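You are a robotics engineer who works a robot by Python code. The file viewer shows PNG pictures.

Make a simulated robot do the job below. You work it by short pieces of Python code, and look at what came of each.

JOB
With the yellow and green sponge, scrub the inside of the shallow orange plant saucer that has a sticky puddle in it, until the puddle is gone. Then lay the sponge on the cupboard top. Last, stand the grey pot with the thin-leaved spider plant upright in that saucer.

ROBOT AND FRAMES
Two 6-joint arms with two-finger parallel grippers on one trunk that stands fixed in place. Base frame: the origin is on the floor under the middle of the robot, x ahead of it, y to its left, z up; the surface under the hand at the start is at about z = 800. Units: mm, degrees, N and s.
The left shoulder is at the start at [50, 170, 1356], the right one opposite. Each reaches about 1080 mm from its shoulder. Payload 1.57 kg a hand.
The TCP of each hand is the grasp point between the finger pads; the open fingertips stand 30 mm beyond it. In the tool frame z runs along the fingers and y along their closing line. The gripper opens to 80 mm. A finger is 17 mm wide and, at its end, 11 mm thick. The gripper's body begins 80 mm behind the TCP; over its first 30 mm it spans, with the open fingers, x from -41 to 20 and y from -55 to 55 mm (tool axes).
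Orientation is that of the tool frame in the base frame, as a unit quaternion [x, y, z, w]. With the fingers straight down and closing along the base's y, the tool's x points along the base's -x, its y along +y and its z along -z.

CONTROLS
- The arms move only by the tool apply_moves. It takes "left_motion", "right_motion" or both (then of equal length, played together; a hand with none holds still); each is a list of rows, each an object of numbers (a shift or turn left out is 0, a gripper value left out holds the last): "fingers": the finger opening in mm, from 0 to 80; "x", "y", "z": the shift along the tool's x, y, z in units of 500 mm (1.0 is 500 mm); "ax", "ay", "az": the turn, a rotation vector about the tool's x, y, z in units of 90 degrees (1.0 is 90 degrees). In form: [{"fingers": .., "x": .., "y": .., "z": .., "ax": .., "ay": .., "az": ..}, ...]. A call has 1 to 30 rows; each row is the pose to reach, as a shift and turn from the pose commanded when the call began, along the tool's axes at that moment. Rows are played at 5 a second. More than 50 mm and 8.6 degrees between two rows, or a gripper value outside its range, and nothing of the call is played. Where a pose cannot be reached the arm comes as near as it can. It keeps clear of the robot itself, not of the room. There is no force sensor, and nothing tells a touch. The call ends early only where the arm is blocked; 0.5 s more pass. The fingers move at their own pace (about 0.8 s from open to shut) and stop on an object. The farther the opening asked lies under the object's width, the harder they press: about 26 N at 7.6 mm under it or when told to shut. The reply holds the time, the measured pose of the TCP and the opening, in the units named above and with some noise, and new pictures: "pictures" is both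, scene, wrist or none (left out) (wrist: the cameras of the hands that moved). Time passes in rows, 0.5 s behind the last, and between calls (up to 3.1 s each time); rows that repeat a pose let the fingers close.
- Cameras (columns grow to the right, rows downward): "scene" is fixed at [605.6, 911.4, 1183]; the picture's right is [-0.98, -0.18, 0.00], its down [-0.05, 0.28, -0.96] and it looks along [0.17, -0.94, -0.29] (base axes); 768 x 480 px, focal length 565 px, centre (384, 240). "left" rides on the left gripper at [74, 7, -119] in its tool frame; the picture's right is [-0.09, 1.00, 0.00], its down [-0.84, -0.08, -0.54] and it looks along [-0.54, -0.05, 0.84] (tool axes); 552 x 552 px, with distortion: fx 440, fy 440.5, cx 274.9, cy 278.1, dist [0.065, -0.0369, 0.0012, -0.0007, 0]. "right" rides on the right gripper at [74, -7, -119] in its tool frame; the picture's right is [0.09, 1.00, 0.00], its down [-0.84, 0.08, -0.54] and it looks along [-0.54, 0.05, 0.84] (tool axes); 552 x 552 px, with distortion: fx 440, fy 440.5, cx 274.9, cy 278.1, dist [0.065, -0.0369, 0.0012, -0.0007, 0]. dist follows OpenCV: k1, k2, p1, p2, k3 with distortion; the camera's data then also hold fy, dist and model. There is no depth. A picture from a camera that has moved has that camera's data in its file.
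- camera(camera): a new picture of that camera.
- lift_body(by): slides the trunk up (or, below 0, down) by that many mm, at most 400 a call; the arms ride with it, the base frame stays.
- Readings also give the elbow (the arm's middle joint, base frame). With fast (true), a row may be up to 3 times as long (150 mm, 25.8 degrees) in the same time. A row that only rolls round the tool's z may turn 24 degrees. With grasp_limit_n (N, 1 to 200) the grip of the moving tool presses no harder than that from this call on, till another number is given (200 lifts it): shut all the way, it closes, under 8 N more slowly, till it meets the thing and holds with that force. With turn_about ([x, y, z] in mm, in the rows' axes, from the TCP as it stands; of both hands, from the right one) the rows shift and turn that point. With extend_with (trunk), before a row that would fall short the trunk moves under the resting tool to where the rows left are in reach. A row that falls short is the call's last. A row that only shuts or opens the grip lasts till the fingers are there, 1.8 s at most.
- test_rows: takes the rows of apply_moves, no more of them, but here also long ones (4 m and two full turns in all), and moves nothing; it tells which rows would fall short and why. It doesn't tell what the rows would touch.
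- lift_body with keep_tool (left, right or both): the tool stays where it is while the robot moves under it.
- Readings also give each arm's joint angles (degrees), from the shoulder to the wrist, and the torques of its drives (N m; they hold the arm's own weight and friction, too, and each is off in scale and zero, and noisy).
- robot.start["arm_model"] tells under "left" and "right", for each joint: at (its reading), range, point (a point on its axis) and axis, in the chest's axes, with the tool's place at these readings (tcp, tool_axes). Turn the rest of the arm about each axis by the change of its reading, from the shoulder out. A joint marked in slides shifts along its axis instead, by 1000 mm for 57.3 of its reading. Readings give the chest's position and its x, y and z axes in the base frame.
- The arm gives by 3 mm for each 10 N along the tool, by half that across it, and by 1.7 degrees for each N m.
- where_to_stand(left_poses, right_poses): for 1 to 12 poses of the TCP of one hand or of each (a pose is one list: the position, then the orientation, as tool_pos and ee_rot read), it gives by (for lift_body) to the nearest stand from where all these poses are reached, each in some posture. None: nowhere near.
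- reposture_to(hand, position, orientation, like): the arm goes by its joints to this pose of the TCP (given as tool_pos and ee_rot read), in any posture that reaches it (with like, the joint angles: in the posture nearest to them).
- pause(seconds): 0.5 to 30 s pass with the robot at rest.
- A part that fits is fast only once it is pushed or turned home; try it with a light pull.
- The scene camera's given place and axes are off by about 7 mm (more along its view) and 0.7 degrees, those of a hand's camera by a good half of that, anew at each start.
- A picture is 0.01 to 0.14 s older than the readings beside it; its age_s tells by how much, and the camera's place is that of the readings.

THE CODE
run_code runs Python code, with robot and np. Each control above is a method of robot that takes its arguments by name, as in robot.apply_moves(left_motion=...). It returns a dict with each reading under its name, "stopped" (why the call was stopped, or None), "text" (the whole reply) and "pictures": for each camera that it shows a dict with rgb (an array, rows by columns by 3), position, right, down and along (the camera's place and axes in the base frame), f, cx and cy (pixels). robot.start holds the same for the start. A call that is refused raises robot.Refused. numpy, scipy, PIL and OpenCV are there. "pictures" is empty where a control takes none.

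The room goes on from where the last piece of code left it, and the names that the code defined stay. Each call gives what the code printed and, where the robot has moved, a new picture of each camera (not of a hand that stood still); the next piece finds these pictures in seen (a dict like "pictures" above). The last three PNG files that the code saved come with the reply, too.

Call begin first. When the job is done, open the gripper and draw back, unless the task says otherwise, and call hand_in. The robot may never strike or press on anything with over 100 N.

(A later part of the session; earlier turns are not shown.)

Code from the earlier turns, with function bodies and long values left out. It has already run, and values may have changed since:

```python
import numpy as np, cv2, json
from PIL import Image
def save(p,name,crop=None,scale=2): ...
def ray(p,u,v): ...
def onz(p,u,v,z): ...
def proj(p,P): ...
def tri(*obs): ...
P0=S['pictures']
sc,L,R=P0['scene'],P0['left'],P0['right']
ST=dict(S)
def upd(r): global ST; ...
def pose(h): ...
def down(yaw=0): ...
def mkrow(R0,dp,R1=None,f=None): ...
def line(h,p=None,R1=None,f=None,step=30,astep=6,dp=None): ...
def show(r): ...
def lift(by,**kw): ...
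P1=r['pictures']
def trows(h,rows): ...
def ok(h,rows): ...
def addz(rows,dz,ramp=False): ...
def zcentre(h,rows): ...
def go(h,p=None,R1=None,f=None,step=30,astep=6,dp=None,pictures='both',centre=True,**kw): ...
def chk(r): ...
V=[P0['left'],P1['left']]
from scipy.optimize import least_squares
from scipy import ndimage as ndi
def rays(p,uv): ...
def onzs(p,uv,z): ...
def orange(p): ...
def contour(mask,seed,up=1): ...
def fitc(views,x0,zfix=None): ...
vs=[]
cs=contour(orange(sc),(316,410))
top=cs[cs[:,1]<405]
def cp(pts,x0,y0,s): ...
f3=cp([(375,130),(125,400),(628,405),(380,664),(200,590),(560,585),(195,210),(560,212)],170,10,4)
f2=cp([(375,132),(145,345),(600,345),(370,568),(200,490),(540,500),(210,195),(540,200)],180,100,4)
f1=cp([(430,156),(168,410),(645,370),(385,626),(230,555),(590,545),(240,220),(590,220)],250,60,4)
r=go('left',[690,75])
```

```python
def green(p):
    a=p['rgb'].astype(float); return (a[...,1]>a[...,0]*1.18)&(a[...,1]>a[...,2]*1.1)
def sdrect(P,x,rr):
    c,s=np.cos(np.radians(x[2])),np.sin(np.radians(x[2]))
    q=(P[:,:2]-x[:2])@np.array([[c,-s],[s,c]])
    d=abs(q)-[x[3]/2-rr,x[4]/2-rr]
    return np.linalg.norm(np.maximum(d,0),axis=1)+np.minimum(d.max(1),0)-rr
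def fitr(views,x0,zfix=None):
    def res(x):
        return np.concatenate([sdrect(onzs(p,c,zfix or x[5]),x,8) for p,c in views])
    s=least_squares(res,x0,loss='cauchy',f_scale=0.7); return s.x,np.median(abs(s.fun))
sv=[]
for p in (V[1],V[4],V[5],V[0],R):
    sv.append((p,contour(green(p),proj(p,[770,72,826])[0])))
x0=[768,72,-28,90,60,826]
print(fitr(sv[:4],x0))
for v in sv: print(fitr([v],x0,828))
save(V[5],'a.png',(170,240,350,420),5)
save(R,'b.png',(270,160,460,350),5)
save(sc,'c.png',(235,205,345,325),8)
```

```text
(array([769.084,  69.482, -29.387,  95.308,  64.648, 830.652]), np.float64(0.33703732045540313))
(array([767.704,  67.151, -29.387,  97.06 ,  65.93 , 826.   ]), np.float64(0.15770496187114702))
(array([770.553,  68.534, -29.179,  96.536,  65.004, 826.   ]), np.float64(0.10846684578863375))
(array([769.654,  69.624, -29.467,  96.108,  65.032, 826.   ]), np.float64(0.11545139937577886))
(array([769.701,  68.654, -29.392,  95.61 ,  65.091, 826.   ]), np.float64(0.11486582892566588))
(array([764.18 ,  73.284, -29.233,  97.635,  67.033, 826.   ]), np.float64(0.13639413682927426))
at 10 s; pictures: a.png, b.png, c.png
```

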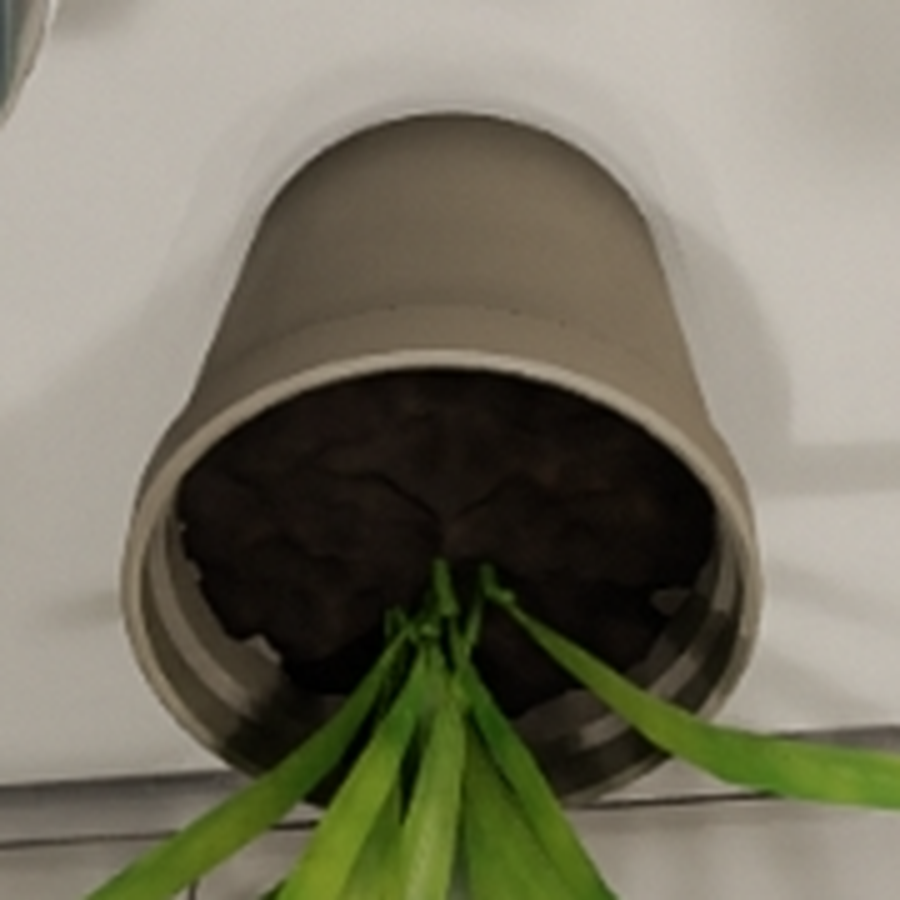

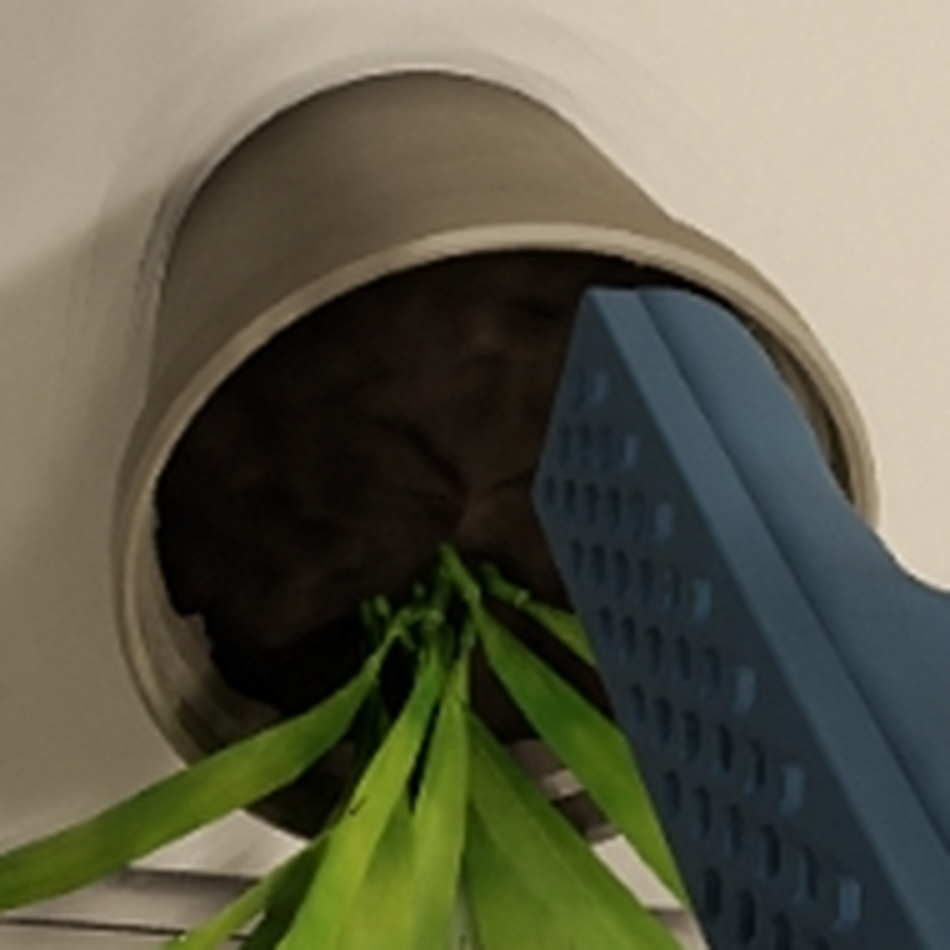

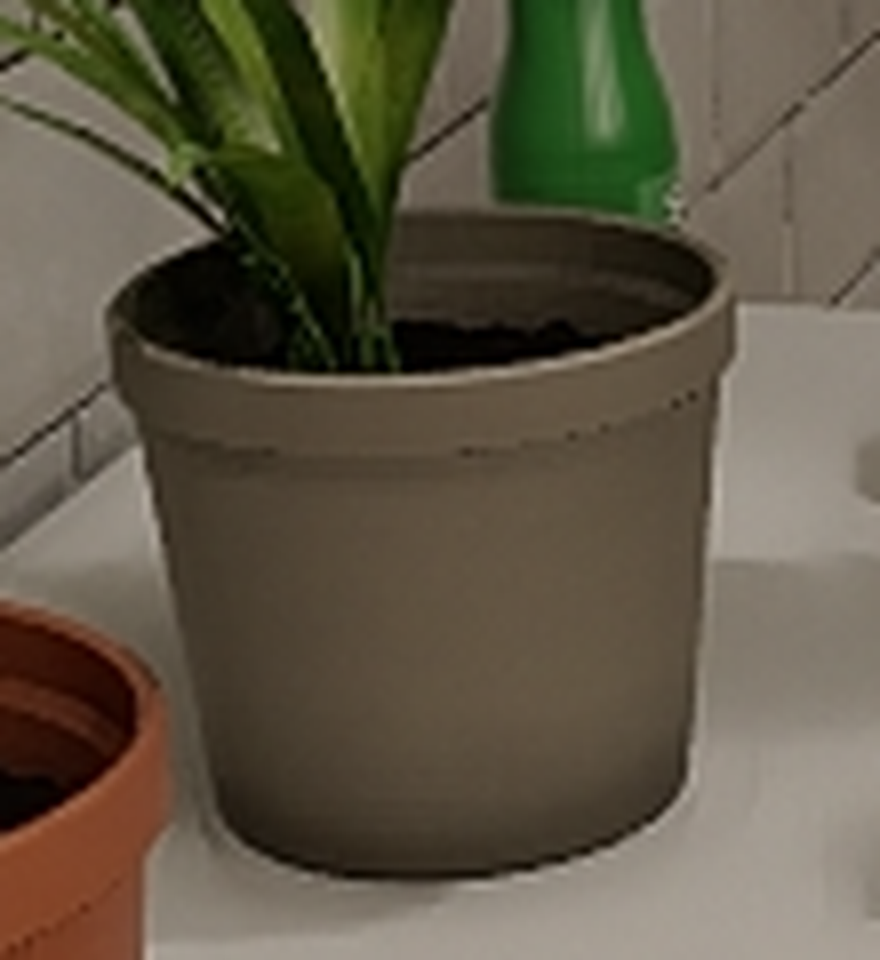

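```python
rimL=cp([(440,350),(300,372),(190,450),(125,590),(160,700),(240,775),(600,378),(710,465),(760,590),(735,690),(650,770)],170,240,5)
rimR=cp([(540,225),(400,240),(260,320),(160,440),(117,600),(150,730),(280,830),(700,250),(820,350),(875,490)],270,160,5)
rimS=cp([(108,315),(200,238),(480,207),(650,222),(735,280),(620,362),(400,385),(200,368)],235,205,8)
print('rim',fitc([(V[5],rimL),(R,rimR),(sc,rimS)],[930,40,60,905]))
print('rim L,R',fitc([(V[5],rimL),(R,rimR)],[930,40,60,905]))
for z in (900,905,910): print(z,fitc([(V[5],rimL)],[930,40,60,905],zfix=z),fitc([(sc,rimS)],[930,40,60,905],zfix=z))
bL=cp([(265,210),(330,145),(440,112),(560,135),(640,205)],170,240,5)
print('base',fitc([(V[5],bL)],[930,40,50,905],zfix=800))
bS=cp([(215,810),(300,862),(430,882),(600,850),(690,780)],235,205,8)
print('base',fitc([(sc,bS)],[930,40,50,905],zfix=800))
# bottle
for uv in [(368,285),(390,297),(411,285)]: print('bottle base',onz(sc,*uv,800))
for z in (900,920,940):
    print(z,onzs(R,[(349,30),(340,75),(325,112),(300,126),(240,108),(226,85),(238,15)],z)[:,:2].round().tolist())
print('table edge',tri((V[1],328,47),(V[2],258,84)))
print([onz(sc,389,v,0) is None for v in (0,)])
for v in (176,195,215,235):
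    o,d=ray(sc,389,v); print(v,o+d*(-51-o[1])/d[1])
```

```text
rim (array([933.817,  42.164,  67.75 , 908.348]), np.float64(2.941700947084371))
rim L,R (array([924.831,  37.542,  64.764, 923.745]), np.float64(0.48236585689299716))
900 (array([946.866,  34.326,  69.19 , 905.   ]), np.float64(0.44239952402168115)) (array([938.251,  17.219,  67.069, 905.   ]), np.float64(0.36361229662620786))
905 (array([942.201,  35.015,  68.216, 905.   ]), np.float64(0.43315694177471187)) (array([932.374,  33.01 ,  65.891, 905.   ]), np.float64(0.3641808153879964))
910 (array([937.536,  35.703,  67.241, 905.   ]), np.float64(0.4240216696946675)) (array([926.497,  48.801,  64.713, 905.   ]), np.float64(0.3649450872944229))
base (array([934.016,  36.292,  52.715, 905.   ]), np.float64(0.0852060078551844))
base (array([924.396,  52.253,  50.633, 905.   ]), np.float64(0.28553023163679825))
bottle base [811.128 -52.398 800.   ]
bottle base [760.897  -2.255 800.   ]
bottle base [732.195 -66.75  800.   ]
900 [[745.0, -10.0], [773.0, -11.0], [800.0, -18.0], [811.0, -36.0], [803.0, -83.0], [788.0, -94.0], [743.0, -87.0]]
920 [[744.0, -13.0], [771.0, -14.0], [795.0, -21.0], [807.0, -37.0], [798.0, -82.0], [784.0, -92.0], [742.0, -86.0]]
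940 [[743.0, -16.0], [768.0, -17.0], [791.0, -23.0], [802.0, -39.0], [794.0, -81.0], [781.0, -91.0], [741.0, -84.0]]
table edge (array([687.169, 367.609, 719.642]), [2.4, 2.4])
[False]
176 [ 771.665  -51.    1006.855]
195 [771.577 -51.    973.029]
215 [771.482 -51.    936.696]
235 [771.385 -51.    899.595]
at 10 s; pictures: none, as the robot has not moved
```

```python
r=go('left',[720,130],down(-80),astep=8)
p=seen_sc=r['pictures']['scene']
r=lift(-80)
p=robot.camera(camera='scene')['pictures']['scene']
save(p,'a.png',(320,0,500,200),5)
tp,tR=pose('left')
for loc in ([0,0,0],[0,55,-80],[0,-55,-80],[0,55,-110],[0,-55,-110],[0,0,-150],[0,0,-220]):
    print(loc,(proj(p,tp+tR.apply(loc))[0]-[320,0])*5)
```

```text
zband [-3, -2, -1, 0, 1]
t 12.7 stopped None
  left [ 722.3  132.1 1134.7] [ 0.643  0.766 -0.002  0.001] w 79.9 q [ -3.2   0.    6.8   8.7   0.3 -89.9 -76.8] tq [ 0.02 -0.01 -0.36 -0.25 -0.09  0.07  0.05]
  right [ 518.9 -230.6 1134.2] [ 0.     1.     0.    -0.001] w 80.2 q [  7.4   0.    0.7   3.4   0.  -90.   -7.4] tq [-0.06 -0.01 -0.4   0.08 -0.01 -0.02  0.01]
  chest [   2.    -0.3 1354.9]
t 14.2 stopped None
  left [ 721.1  130.3 1054.9] [ 0.642  0.767 -0.001  0.002] w 79.9 q [ -3.2   0.    6.8   8.7   0.3 -89.9 -76.6] tq [ 0.4  -0.01  0.19 -0.18 -0.03 -0.01  0.  ]
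  right [ 518.9 -230.6 1054.9] [ 0.     1.     0.    -0.001] w 80.2 q [  7.5   0.    0.7   3.4   0.  -90.   -7.5] tq [ 0.11 -0.01 -0.07 -0.18 -0.01 -0.04  0.  ]
  chest [   1.     0.  1275.1]
[0, 0, 0] [412.961 829.669]
[0, 55, -80] [214.247 537.335]
[0, -55, -80] [617.977 537.847]
[0, 55, -110] [213.146 423.207]
[0, -55, -110] [621.515 423.685]
[0, 0, -150] [418.963 267.109]
[0, 0, -220] [422.01  -18.517]
at 14 s; pictures: scene, right, left, a.png
```

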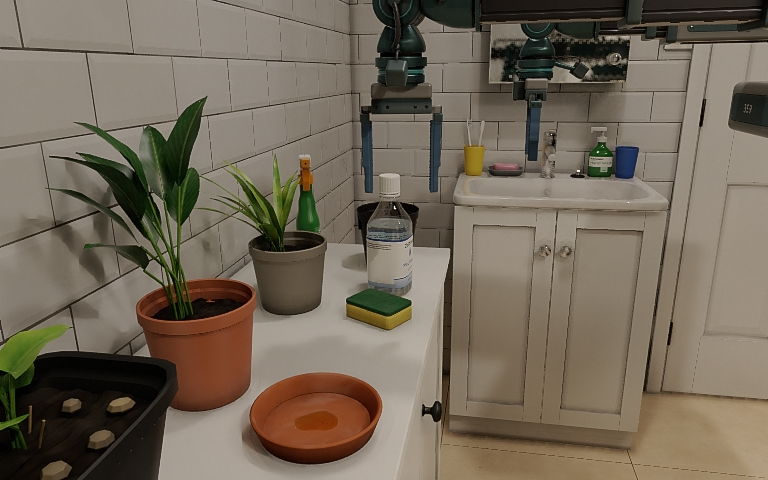

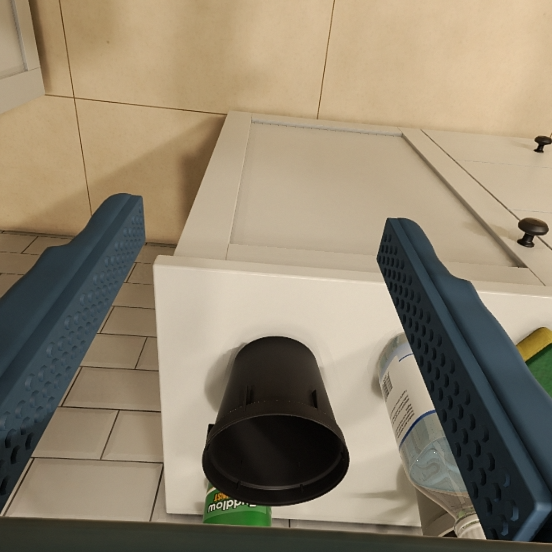

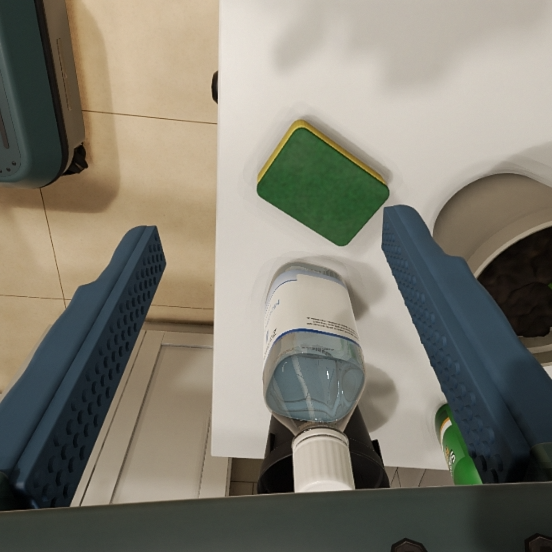

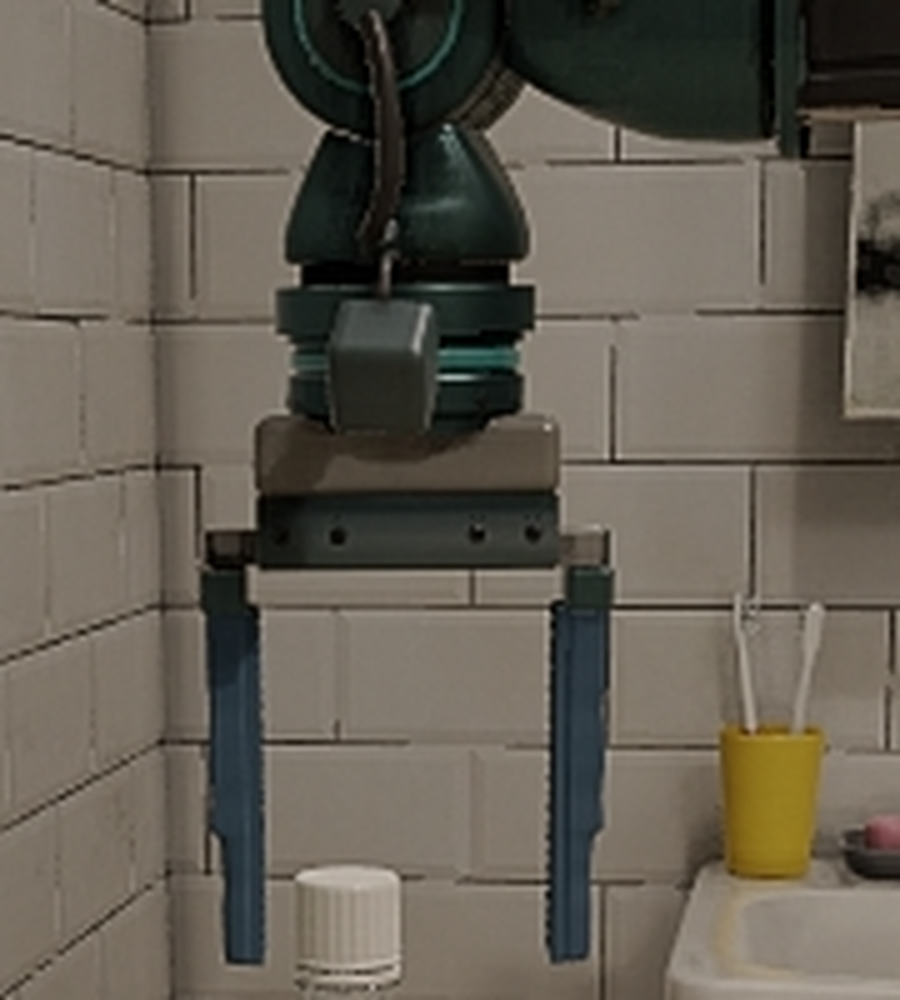

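```python
V.append(seen['left'])
print(fitr([(V[-1],contour(green(V[-1]),proj(V[-1],[770,70,828])[0]))],x0,829))
r=go('left',[769,70],down(-29.4),astep=8)
r=lift(-140)
p=robot.camera(camera='left')['pictures']['left'];V.append(p)
c=contour(green(p),proj(p,[770,70,828])[0])
for z in (826,829,832): print(z,fitr([(p,c)],x0,z))
sv.append((V[-2],contour(green(V[-2]),proj(V[-2],[770,70,828])[0])));sv.append((p,c))
print(fitr(sv[:4]+sv[5:],x0))
```

```text
(array([766.465,  70.831, -29.177,  95.679,  65.334, 826.   ]), np.float64(0.09610450799838333))
  zband [-2, -1, 0, 1]
t 16.2 stopped None
  left [ 768.9   70.3 1053.6] [ 0.256  0.967 -0.002 -0.003] w 79.9 q [ -7.8   0.    8.4  10.2   0.  -90.2 -21.8] tq [ 0.52  0.   -0.52 -0.29  0.06  0.06 -0.04]
  right [ 519.  -230.7 1054.8] [ 0.     1.     0.    -0.001] w 80.2 q [  7.5   0.    0.7   3.4   0.  -90.   -7.5] tq [ 0.04 -0.01 -0.18  0.32 -0.01 -0.02  0.01]
  chest [   1.2   -0.1 1275.1]
t 18.3 stopped None
  left [768.4  72.  914.9] [ 0.256  0.967 -0.002 -0.002] w 79.9 q [ -7.8   0.    8.4  10.2   0.1 -90.2 -21.8] tq [-0.17 -0.02  0.18  0.3  -0.02 -0.03 -0.01]
  right [ 518.4 -230.6  914.8] [ 0.     1.     0.    -0.001] w 80.2 q [  7.4   0.    0.7   3.4   0.  -90.   -7.4] tq [-0.37 -0.01 -0.07  0.29 -0.02 -0.02  0.02]
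  chest [   1.3   -0.4 1136.4]
826 (array([772.344,  68.329, -29.276,  99.387,  67.535, 826.   ]), np.float64(0.11912493957435899))
829 (array([771.455,  68.97 , -29.276,  97.982,  66.579, 826.   ]), np.float64(0.11396689824253059))
832 (array([770.566,  69.612, -29.276,  96.577,  65.624, 826.   ]), np.float64(0.11388318298940225))
(array([769.363,  69.658, -29.273,  95.082,  64.923, 831.191]), np.float64(0.4368331020328142))
at 18 s; pictures: scene, right, left
```

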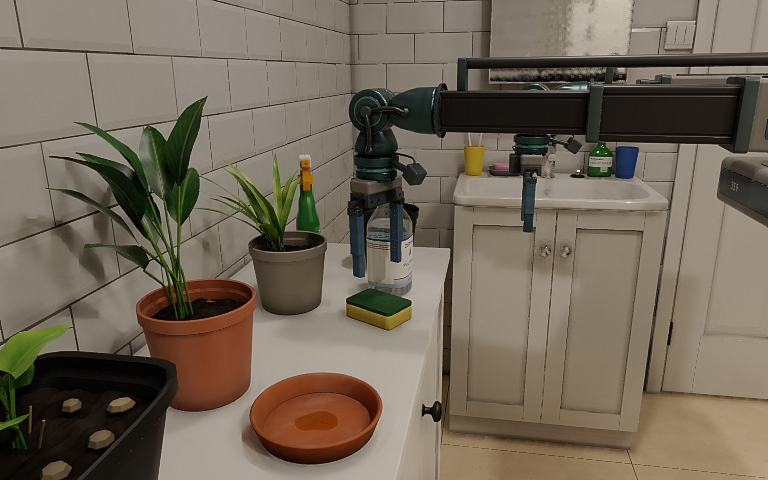

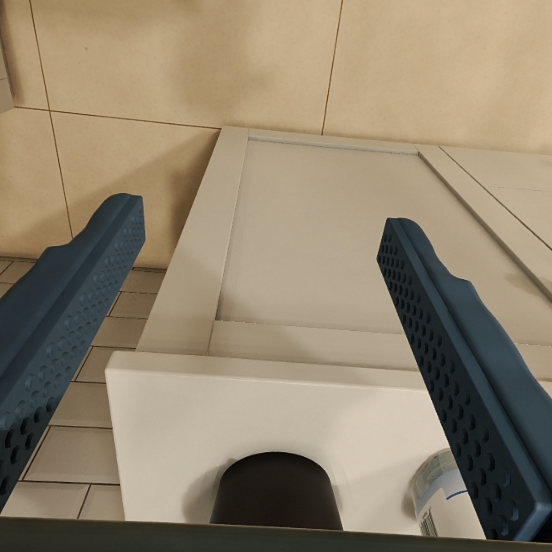

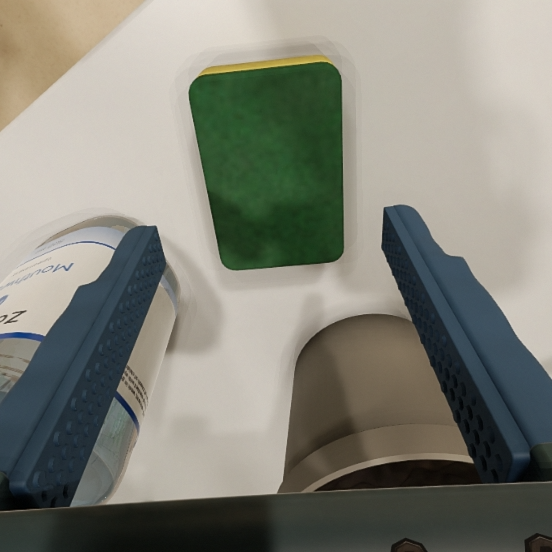

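```python
r=go('left',[769.8,69.8],pictures='none')
r=lift(-70)
p=robot.camera(camera='scene')['pictures']['scene']
save(p,'a.png',(325,250,435,345),8)
```

```text
zband [-2, -1, 0, 1, 2]
t 18.7 stopped None
  left [770.5  69.7 913.6] [ 0.256  0.967 -0.002 -0.003] w 79.9 q [ -8.    0.    8.5  10.2   0.1 -90.2 -21.7] tq [-0.15 -0.01 -0.49 -0.02 -0.05 -0.05  0.03]
  right [ 518.8 -231.3  915.1] [ 0.     1.     0.    -0.001] w 80.2 q [  7.4   0.    0.7   3.4   0.  -90.   -7.4] tq [ 0.34 -0.01 -0.19 -0.27  0.   -0.02  0.  ]
  chest [   2.1   -0.4 1134.8]
t 20.1 stopped None
  left [769.5  68.7 844.7] [ 0.256  0.967 -0.002 -0.002] w 79.9 q [ -8.    0.    8.5  10.2   0.1 -90.2 -21.7] tq [-0.1   0.    0.13 -0.19 -0.02 -0.03  0.  ]
  right [ 518.1 -232.   845.2] [ 0.     1.     0.    -0.001] w 80.2 q [  7.5   0.    0.7   3.4   0.  -90.   -7.5] tq [ 0.02 -0.01  0.03 -0.09  0.   -0.02  0.  ]
  chest [   0.3   -0.3 1065.5]
at 20 s; pictures: scene, right, left, a.png
```

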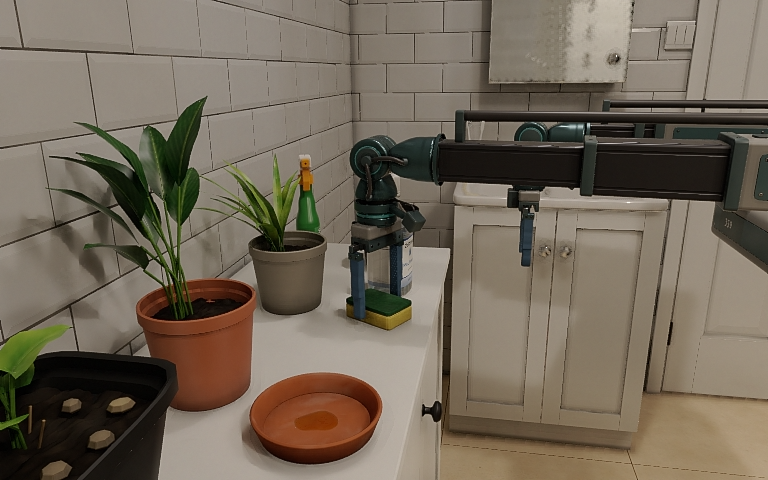

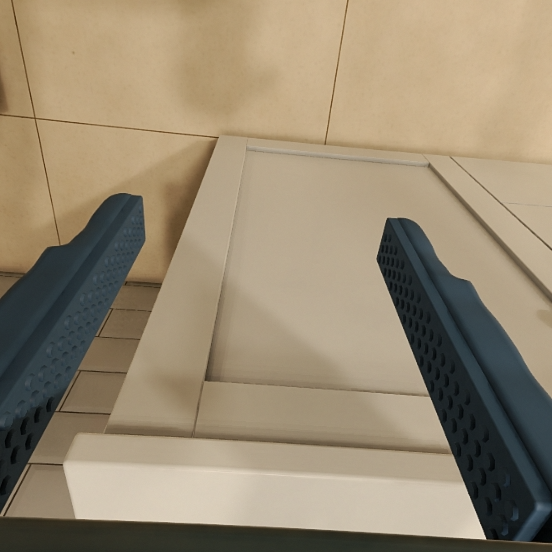

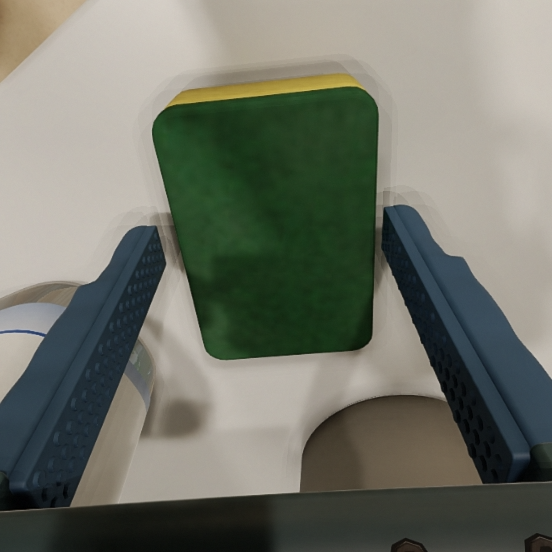

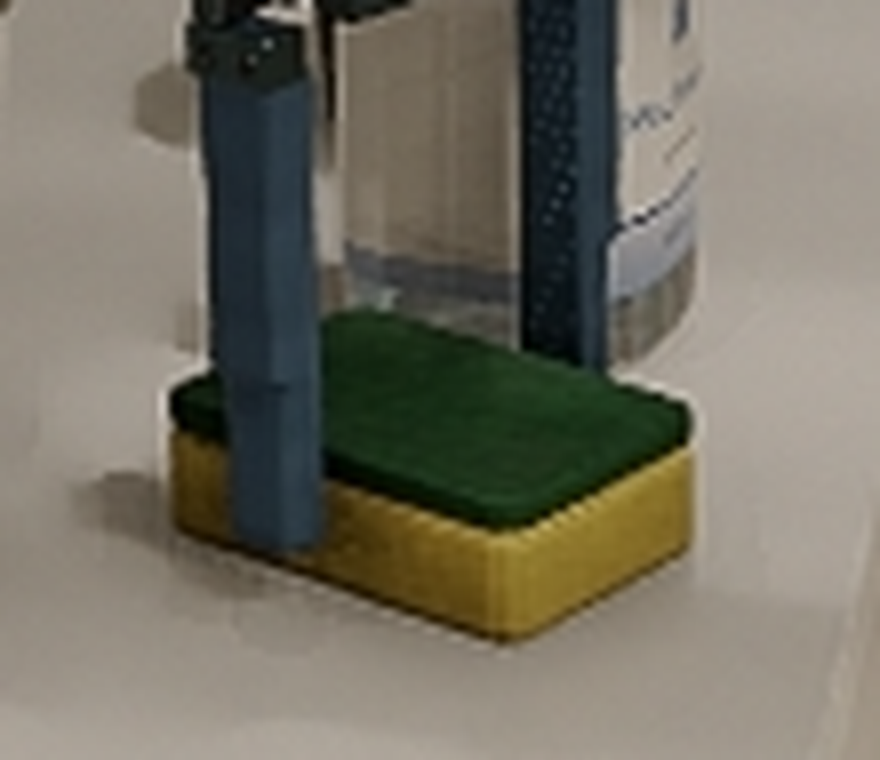

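```python
p=seen['left'];V.append(p)
c=contour(green(p),(270,220))
for z in (829,832,835): print(z,fitr([(p,c)],x0,z))
r=upd(robot.apply_moves(left_motion=[{'fingers':0}]*3,grasp_limit_n=22,pictures='both'));show(r)
save(r['pictures']['left'],'a.png',scale=1)
zgrasp=ST['left_tool_pos'][2]
r=lift(60)
```

```text
829 (array([770.603,  68.949, -29.172,  99.905,  67.646, 826.   ]), np.float64(0.11151384351012439))
832 (array([769.253,  69.881, -29.174,  97.72 ,  66.167, 826.   ]), np.float64(0.10555491991227228))
835 (array([767.902,  70.813, -29.175,  95.536,  64.689, 826.   ]), np.float64(0.09909795525069143))
t 23.3 stopped None
  left [769.9  68.4 845. ] [ 0.256  0.967  0.002 -0.001] w 22.8 q [ -8.1   0.    8.5  10.2  -0.2 -90.  -21.6] tq [-0.37 -0.02  0.27  0.35 -0.04  0.17  0.04]
  right [ 518.1 -232.   845.4] [ 0.     1.     0.    -0.001] w 80.2 q [  7.4   0.    0.7   3.4   0.  -90.1  -7.5] tq [-0.02 -0.02  0.01  0.23 -0.01 -0.02  0.01]
  chest [  -0.1   -0.3 1065.5]
t 25.1 stopped None
  left [769.5  68.3 905. ] [ 0.256  0.967 -0.003 -0.001] w 56.6 q [ -8.    0.    8.4  10.2   0.2 -90.1 -21.8] tq [ 0.15  0.    0.16  0.27  0.08  0.08 -0.05]
  right [ 517.9 -230.2  905. ] [ 0.     1.     0.    -0.001] w 80.2 q [  7.5   0.    0.7   3.4   0.  -90.   -7.5] tq [-0.05 -0.02 -0.05 -0.34  0.   -0.02 -0.01]
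  chest [   0.8   -0.5 1126. ]
at 25 s; pictures: scene, right, left, a.png
```

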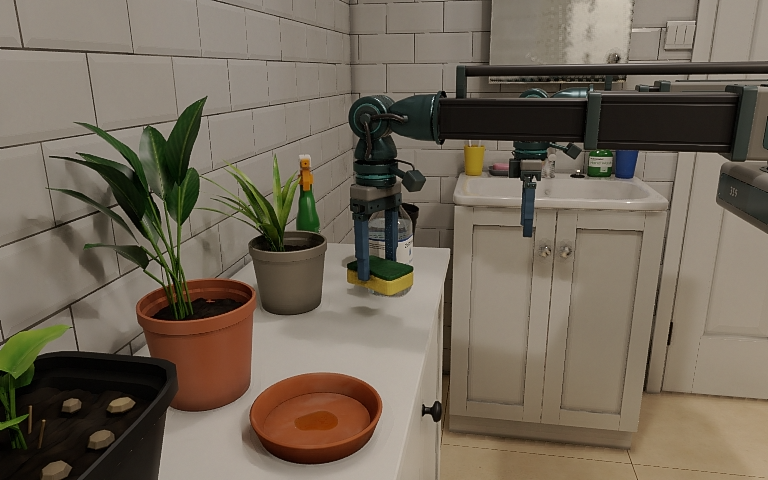

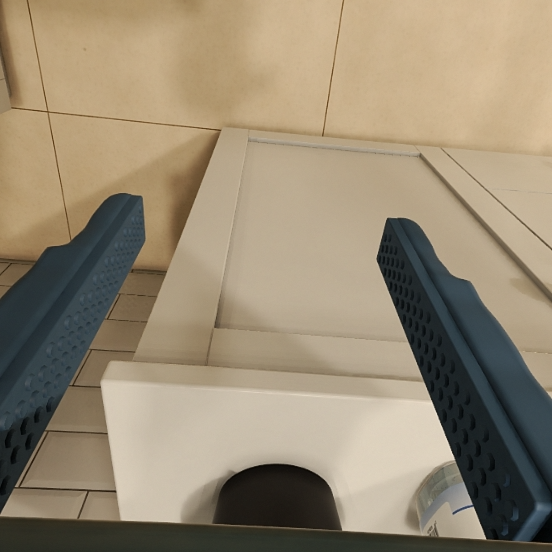

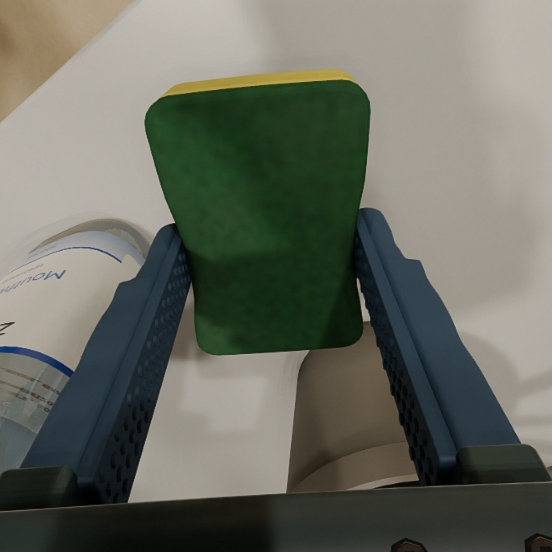

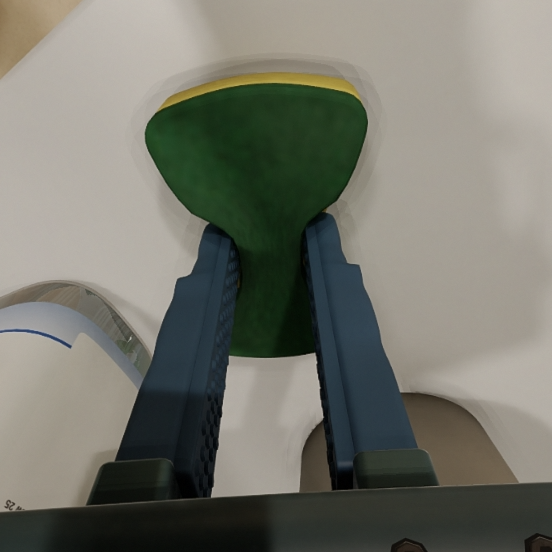

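```python
print(r['text'])
for i in range(4):
    r=upd(robot.pause(seconds=0.5)); print(r['time'],r['left_grip_width'])
p=robot.camera(camera='scene')['pictures']['scene']
save(p,'a.png',(325,220,435,325),8)
```

```text
time: 25.1
left_tool_pos: [769.5, 68.3, 905.0]
left_ee_rot: [0.256, 0.967, -0.003, -0.001]
left_grip_width: 56.6
left_joint angles: [-8.0, 0.0, 8.4, 10.2, 0.2, -90.1, -21.8]
left_joint torques: [0.15, 0.0, 0.16, 0.27, 0.08, 0.08, -0.05]
left_elbow: [671.1, 85.0, 1124.5]
right_tool_pos: [517.9, -230.2, 905.0]
right_ee_rot: [0.0, 1.0, 0.0, -0.001]
right_grip_width: 80.2
right_joint angles: [7.5, 0.0, 0.7, 3.4, 0.0, -90.0, -7.5]
right_joint torques: [-0.05, -0.02, -0.05, -0.34, 0.0, -0.02, -0.01]
right_elbow: [418.4, -219.5, 1127.0]
trunk travel left (down, up): [-631.0, 339.0]
chest position: [0.8, -0.5, 1126.0]
chest axes: [[1.0, 0.0, -0.0013], [0.0, 1.0, 0.0002], [0.0013, -0.0002, 1.0]]
25.6 45.0
26.1 30.8
26.6 24.6
27.1 22.5
at 27 s; pictures: scene, left, a.png
```

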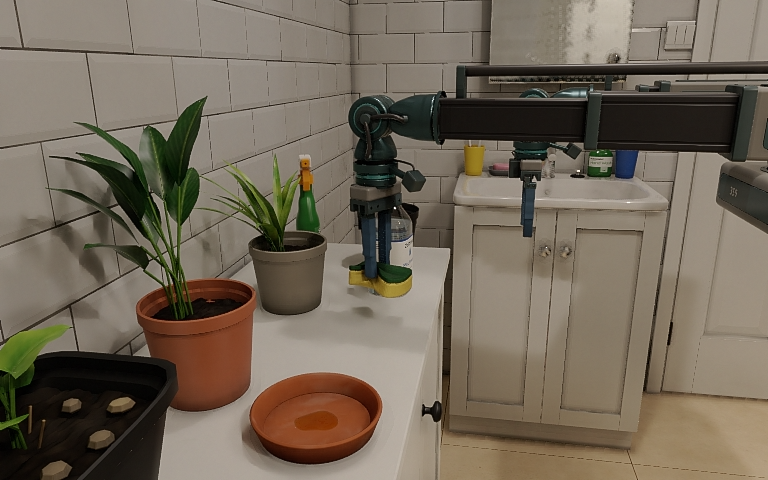

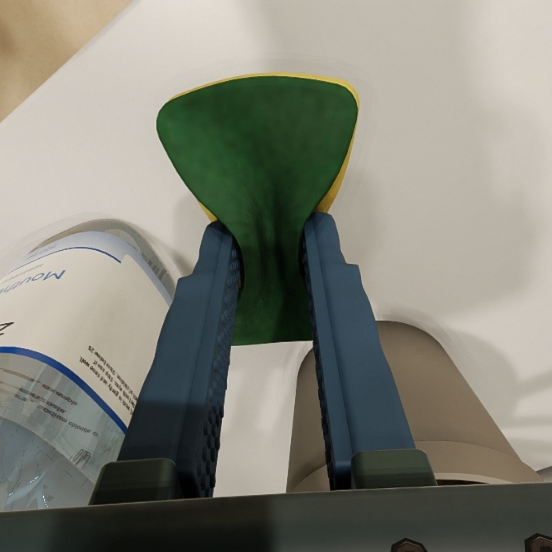

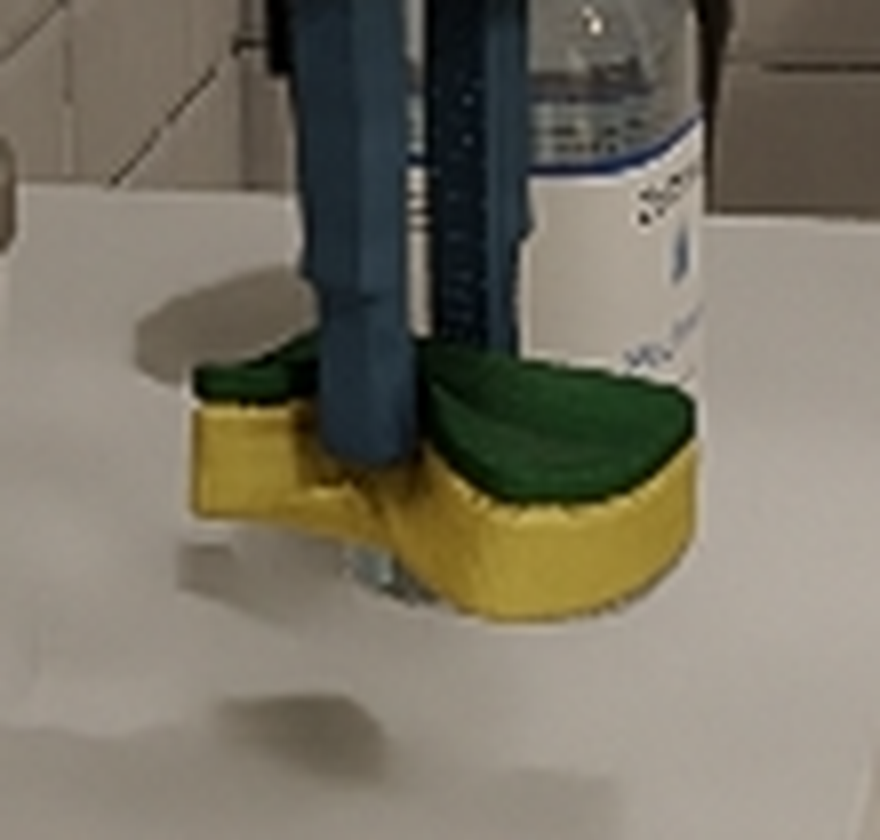

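```python
r=upd(robot.apply_moves(left_motion=[{'fingers':38}]*3,grasp_limit_n=200,pictures='none'));print(r['time'],r['left_grip_width'])
for i in range(3):
    r=upd(robot.pause(seconds=0.7)); print(r['time'],r['left_grip_width'])
r=lift(10)
p=robot.camera(camera='scene')['pictures']['scene']
save(p,'a.png',(325,215,435,320),8)
```

```text
28.5 39.7
29.2 39.7
29.9 39.7
30.6 39.7
t 31.3 stopped None
  left [769.4  68.5 915.1] [ 0.257  0.966 -0.002 -0.004] w 39.7 q [ -8.    0.    8.5  10.3   0.1 -90.3 -21.7] tq [-0.32 -0.01  0.15  0.25 -0.01 -0.05  0.01]
  right [ 518.  -231.1  915.3] [ 0.     1.     0.    -0.001] w 80.2 q [  7.4   0.    0.7   3.4   0.  -90.   -7.4] tq [-0.42 -0.01  0.3  -0.27 -0.02 -0.02  0.04]
  chest [   0.9    0.7 1136.5]
at 31 s; pictures: scene, right, left, a.png
```

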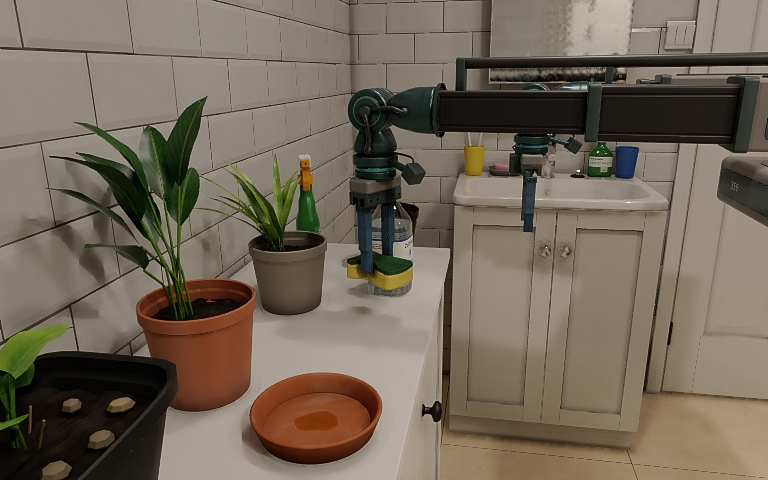

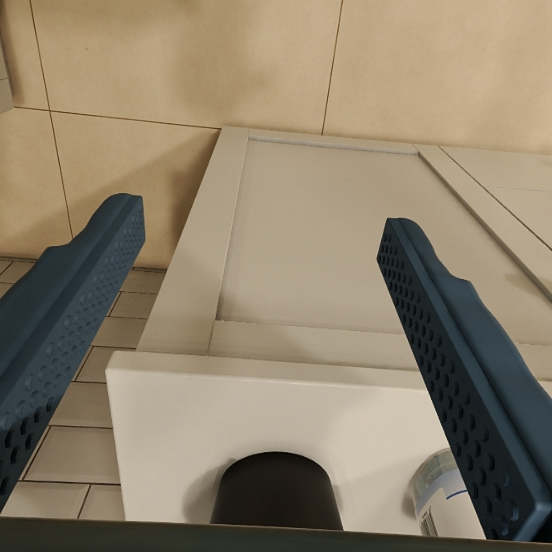

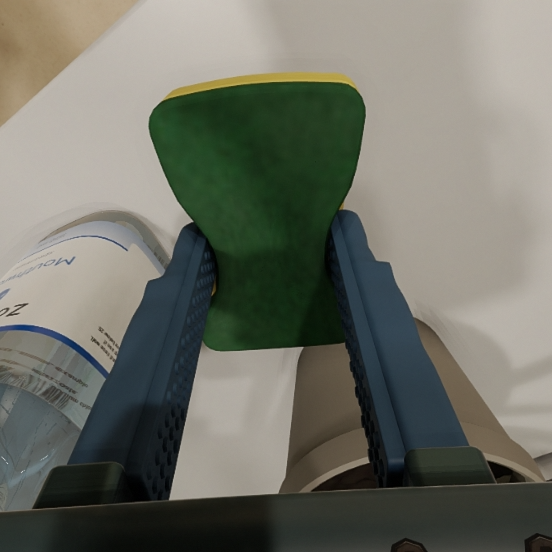

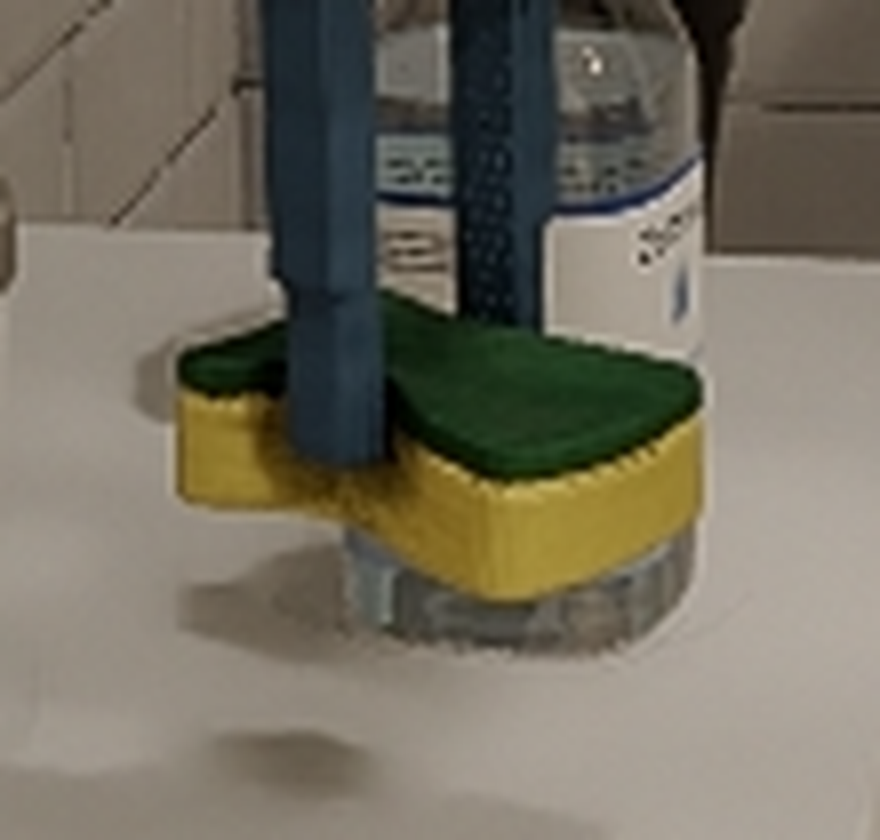

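```python
r=go('left',[760,200],down(-10),step=25,pictures='none')
r=go('left',[780,377],down(10),step=25,pictures='none')
r=lift(-35)
def sview(name='a.png',crop=(235,320,400,475),s=5):
    p=robot.camera(camera='scene')['pictures']['scene']; save(p,name,crop,s); return p
p=sview()
```

```text
zband [-1, 0, 1]
t 33.0 stopped None
  left [760.8 199.3 915.1] [0.083 0.996 0.    0.006] w 39.7 q [  2.4   0.    8.    9.7   0.  -89.4 -11.9] tq [-0.21 -0.02  0.36  0.45 -0.12 -0.11 -0.05]
  right [ 518.1 -230.9  914.8] [ 0.     1.     0.    -0.001] w 80.2 q [  7.4   0.    0.7   3.4   0.  -90.   -7.4] tq [-0.23 -0.02  0.02 -0.03 -0.03  0.    0.01]
  chest [   1.     0.9 1136. ]
  zband [-1, 0, 1, 2]
t 35.2 stopped None
  left [777.9 377.1 914.7] [-0.084  0.996  0.003 -0.004] w 39.7 q [ 15.8   0.    9.4  11.   -0.5 -90.2  -6.1] tq [ 0.22 -0.01 -0.02 -0.4  -0.1   0.03 -0.02]
  right [ 518.1 -230.6  914.8] [ 0.     1.     0.    -0.001] w 80.2 q [  7.4   0.    0.7   3.4   0.  -90.   -7.4] tq [-0.33 -0.01  0.25  0.21 -0.01 -0.03  0.01]
  chest [   1.     1.2 1136. ]
t 36.2 stopped None
  left [777.8 377.1 879.8] [-0.084  0.996  0.004 -0.004] w 39.7 q [ 15.8   0.    9.4  11.   -0.5 -90.2  -6.1] tq [-0.08 -0.02 -0.27  0.3  -0.03 -0.04  0.01]
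  right [ 517.2 -231.   880.1] [ 0.     1.     0.    -0.001] w 80.2 q [  7.4   0.    0.7   3.4   0.  -90.   -7.4] tq [-0.35 -0.01  0.36  0.05  0.   -0.01  0.01]
  chest [   1.6   -0.9 1100.7]
at 36 s; pictures: scene, right, left, a.png
```

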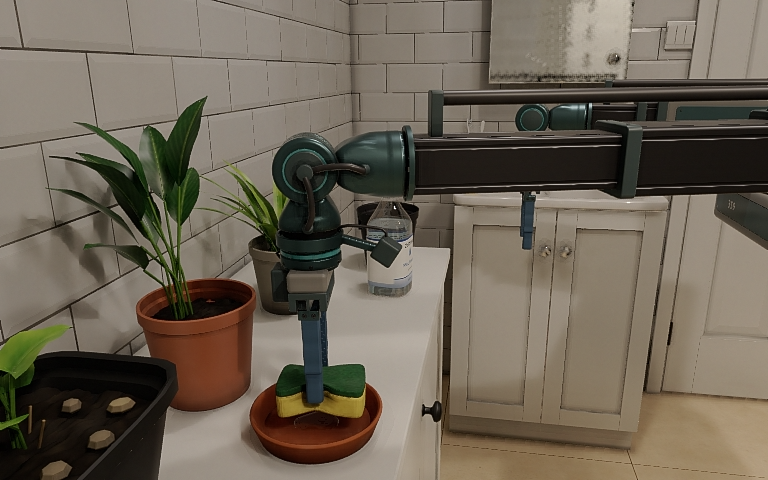

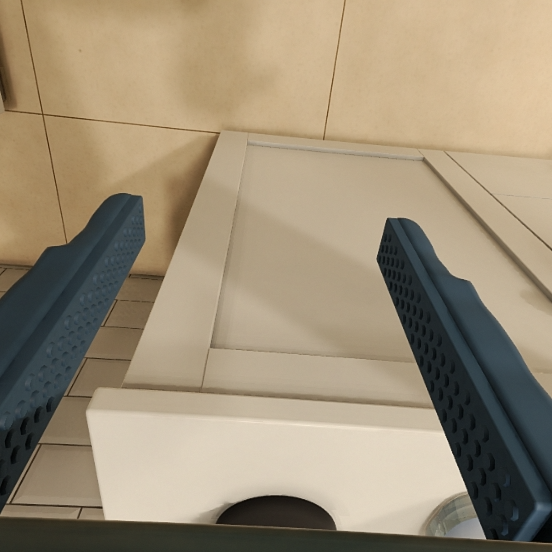

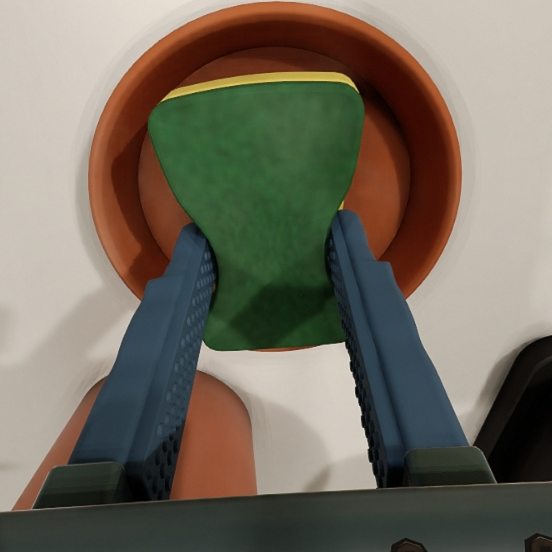

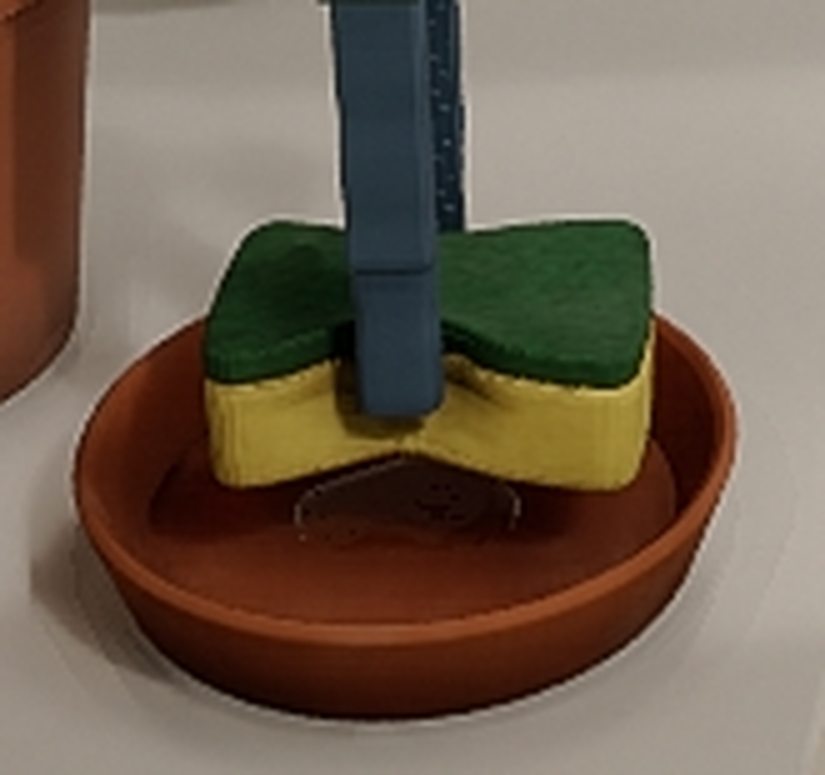

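```python
def saucer_fit(p,z=833,x0=(780,377,74)):
    a=p['rgb'].astype(float)
    m=((a[...,0]-a[...,1])/(a.sum(2)+1)>0.13)
    white=(a.min(2)>95)&((a.max(2)-a.min(2))<40)
    edge=m&ndi.binary_dilation(white,iterations=2)&~ndi.binary_erosion(m)
    v,u=np.nonzero(edge);uv=np.stack([u,v],1).astype(float)
    P=onzs(p,uv,z);d=np.linalg.norm(P[:,:2]-np.array(x0[:2]),axis=1)
    uv=uv[abs(d-x0[2])<14]
    x,e=fitc([(p,uv)],list(x0)+[z],zfix=z);return x[:3],round(e,2),len(uv)
for z in (830,833,836): print(z,saucer_fit(seen['left'],z),saucer_fit(V[3],z))
p=seen['left']
tp,tR=pose('left')
print('sponge corners',onzs(p,[(152,108),(360,88),(207,349),(345,343)],tp[2]-12)[:,:2])
def dz(n=3):
    o=[]
    for i in range(n):
        r=upd(robot.pause(seconds=0.5));o.append([r['left_tool_pos'][2],r['right_tool_pos'][2],r['left_grip_width']])
    o=np.mean(o,0);print('z',o,'diff',round(o[0]-o[1],2));return o
dz()
```

```text
830 (array([782.671, 378.911,  74.533]), np.float64(0.26), 677) (array([780.344, 376.351,  74.214]), np.float64(0.31), 411)
833 (array([781.308, 378.776,  73.205]), np.float64(0.26), 677) (array([779.663, 376.486,  73.689]), np.float64(0.3), 411)
836 (array([779.945, 378.641,  71.877]), np.float64(0.25), 677) (array([778.982, 376.622,  73.165]), np.float64(0.3), 411)
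sponge corners [[735.46  340.424]
 [725.893 397.479]
 [823.653 355.054]
 [816.911 408.362]]
z [879.8 880.1  39.7] diff -0.3
at 38 s; pictures: scene
```

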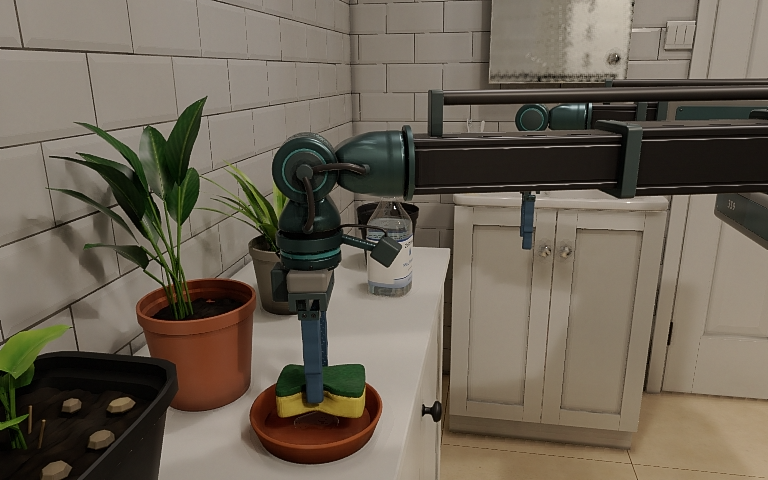

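```python
r=go('left',[783,380],down(10),pictures='none')
r=lift(-24); dz(1)
ims=[]
def strip(name,ims,s=3):
    Image.fromarray(np.concatenate(ims,1)).resize((int(sum(i.shape[1] for i in ims)*s),int(ims[0].shape[0]*s)),Image.LANCZOS).save(name)
for k in range(3):
    upd(robot.lift_body(by=-3)); dz(1); print(ST['left_joint torques'],ST['left_ee_rot'])
    ims.append(robot.camera(camera='scene')['pictures']['scene']['rgb'][350:470,245:390])
strip('a.png',ims,3.5)
```

```text
zband [-2, -1, 0, 1, 2]
t 38.5 stopped None
  left [783.  379.1 879.4] [-0.089  0.996 -0.001  0.001] w 39.7 q [ 16.    0.    9.5  11.1   0.  -89.8  -5.8] tq [ 0.52 -0.01 -0.29 -0.22  0.    0.02 -0.03]
  right [ 517.4 -231.   880.1] [ 0.     1.     0.    -0.001] w 80.2 q [  7.4   0.    0.7   3.4   0.  -90.   -7.4] tq [-0.06 -0.01 -0.12 -0.05  0.01 -0.03  0.  ]
  chest [   1.7   -0.8 1100.8]
t 39.5 stopped None
  left [782.5 380.9 856. ] [-0.089  0.996 -0.001  0.002] w 39.7 q [ 16.    0.    9.5  11.1   0.  -89.8  -5.8] tq [-0.05 -0.01 -0.64 -0.72 -0.03 -0.15  0.01]
  right [ 518.6 -231.1  856.7] [ 0.     1.     0.    -0.001] w 80.2 q [  7.4   0.    0.7   3.4   0.  -90.   -7.4] tq [ 0.09 -0.01  0.18  0.19 -0.02 -0.04  0.01]
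  chest [   1.2   -0.3 1077.4]
z [856.1 856.7  39.7] diff -0.6
z [852.3 854.   40.2] diff -1.7
[0.1, -0.01, -0.7, -0.64, -0.02, -0.18, 0.0] [-0.089, 0.996, -0.001, 0.002]
z [849.8 850.9  40.5] diff -1.1
[0.06, -0.02, -0.74, -0.67, -0.01, -0.2, 0.0] [-0.089, 0.996, -0.001, 0.002]
z [848.2 847.5  40.4] diff 0.7
[0.03, -0.01, -0.68, -0.62, -0.01, -0.2, 0.0] [-0.089, 0.996, -0.001, 0.002]
at 45 s; pictures: scene, right, left, a.png
```

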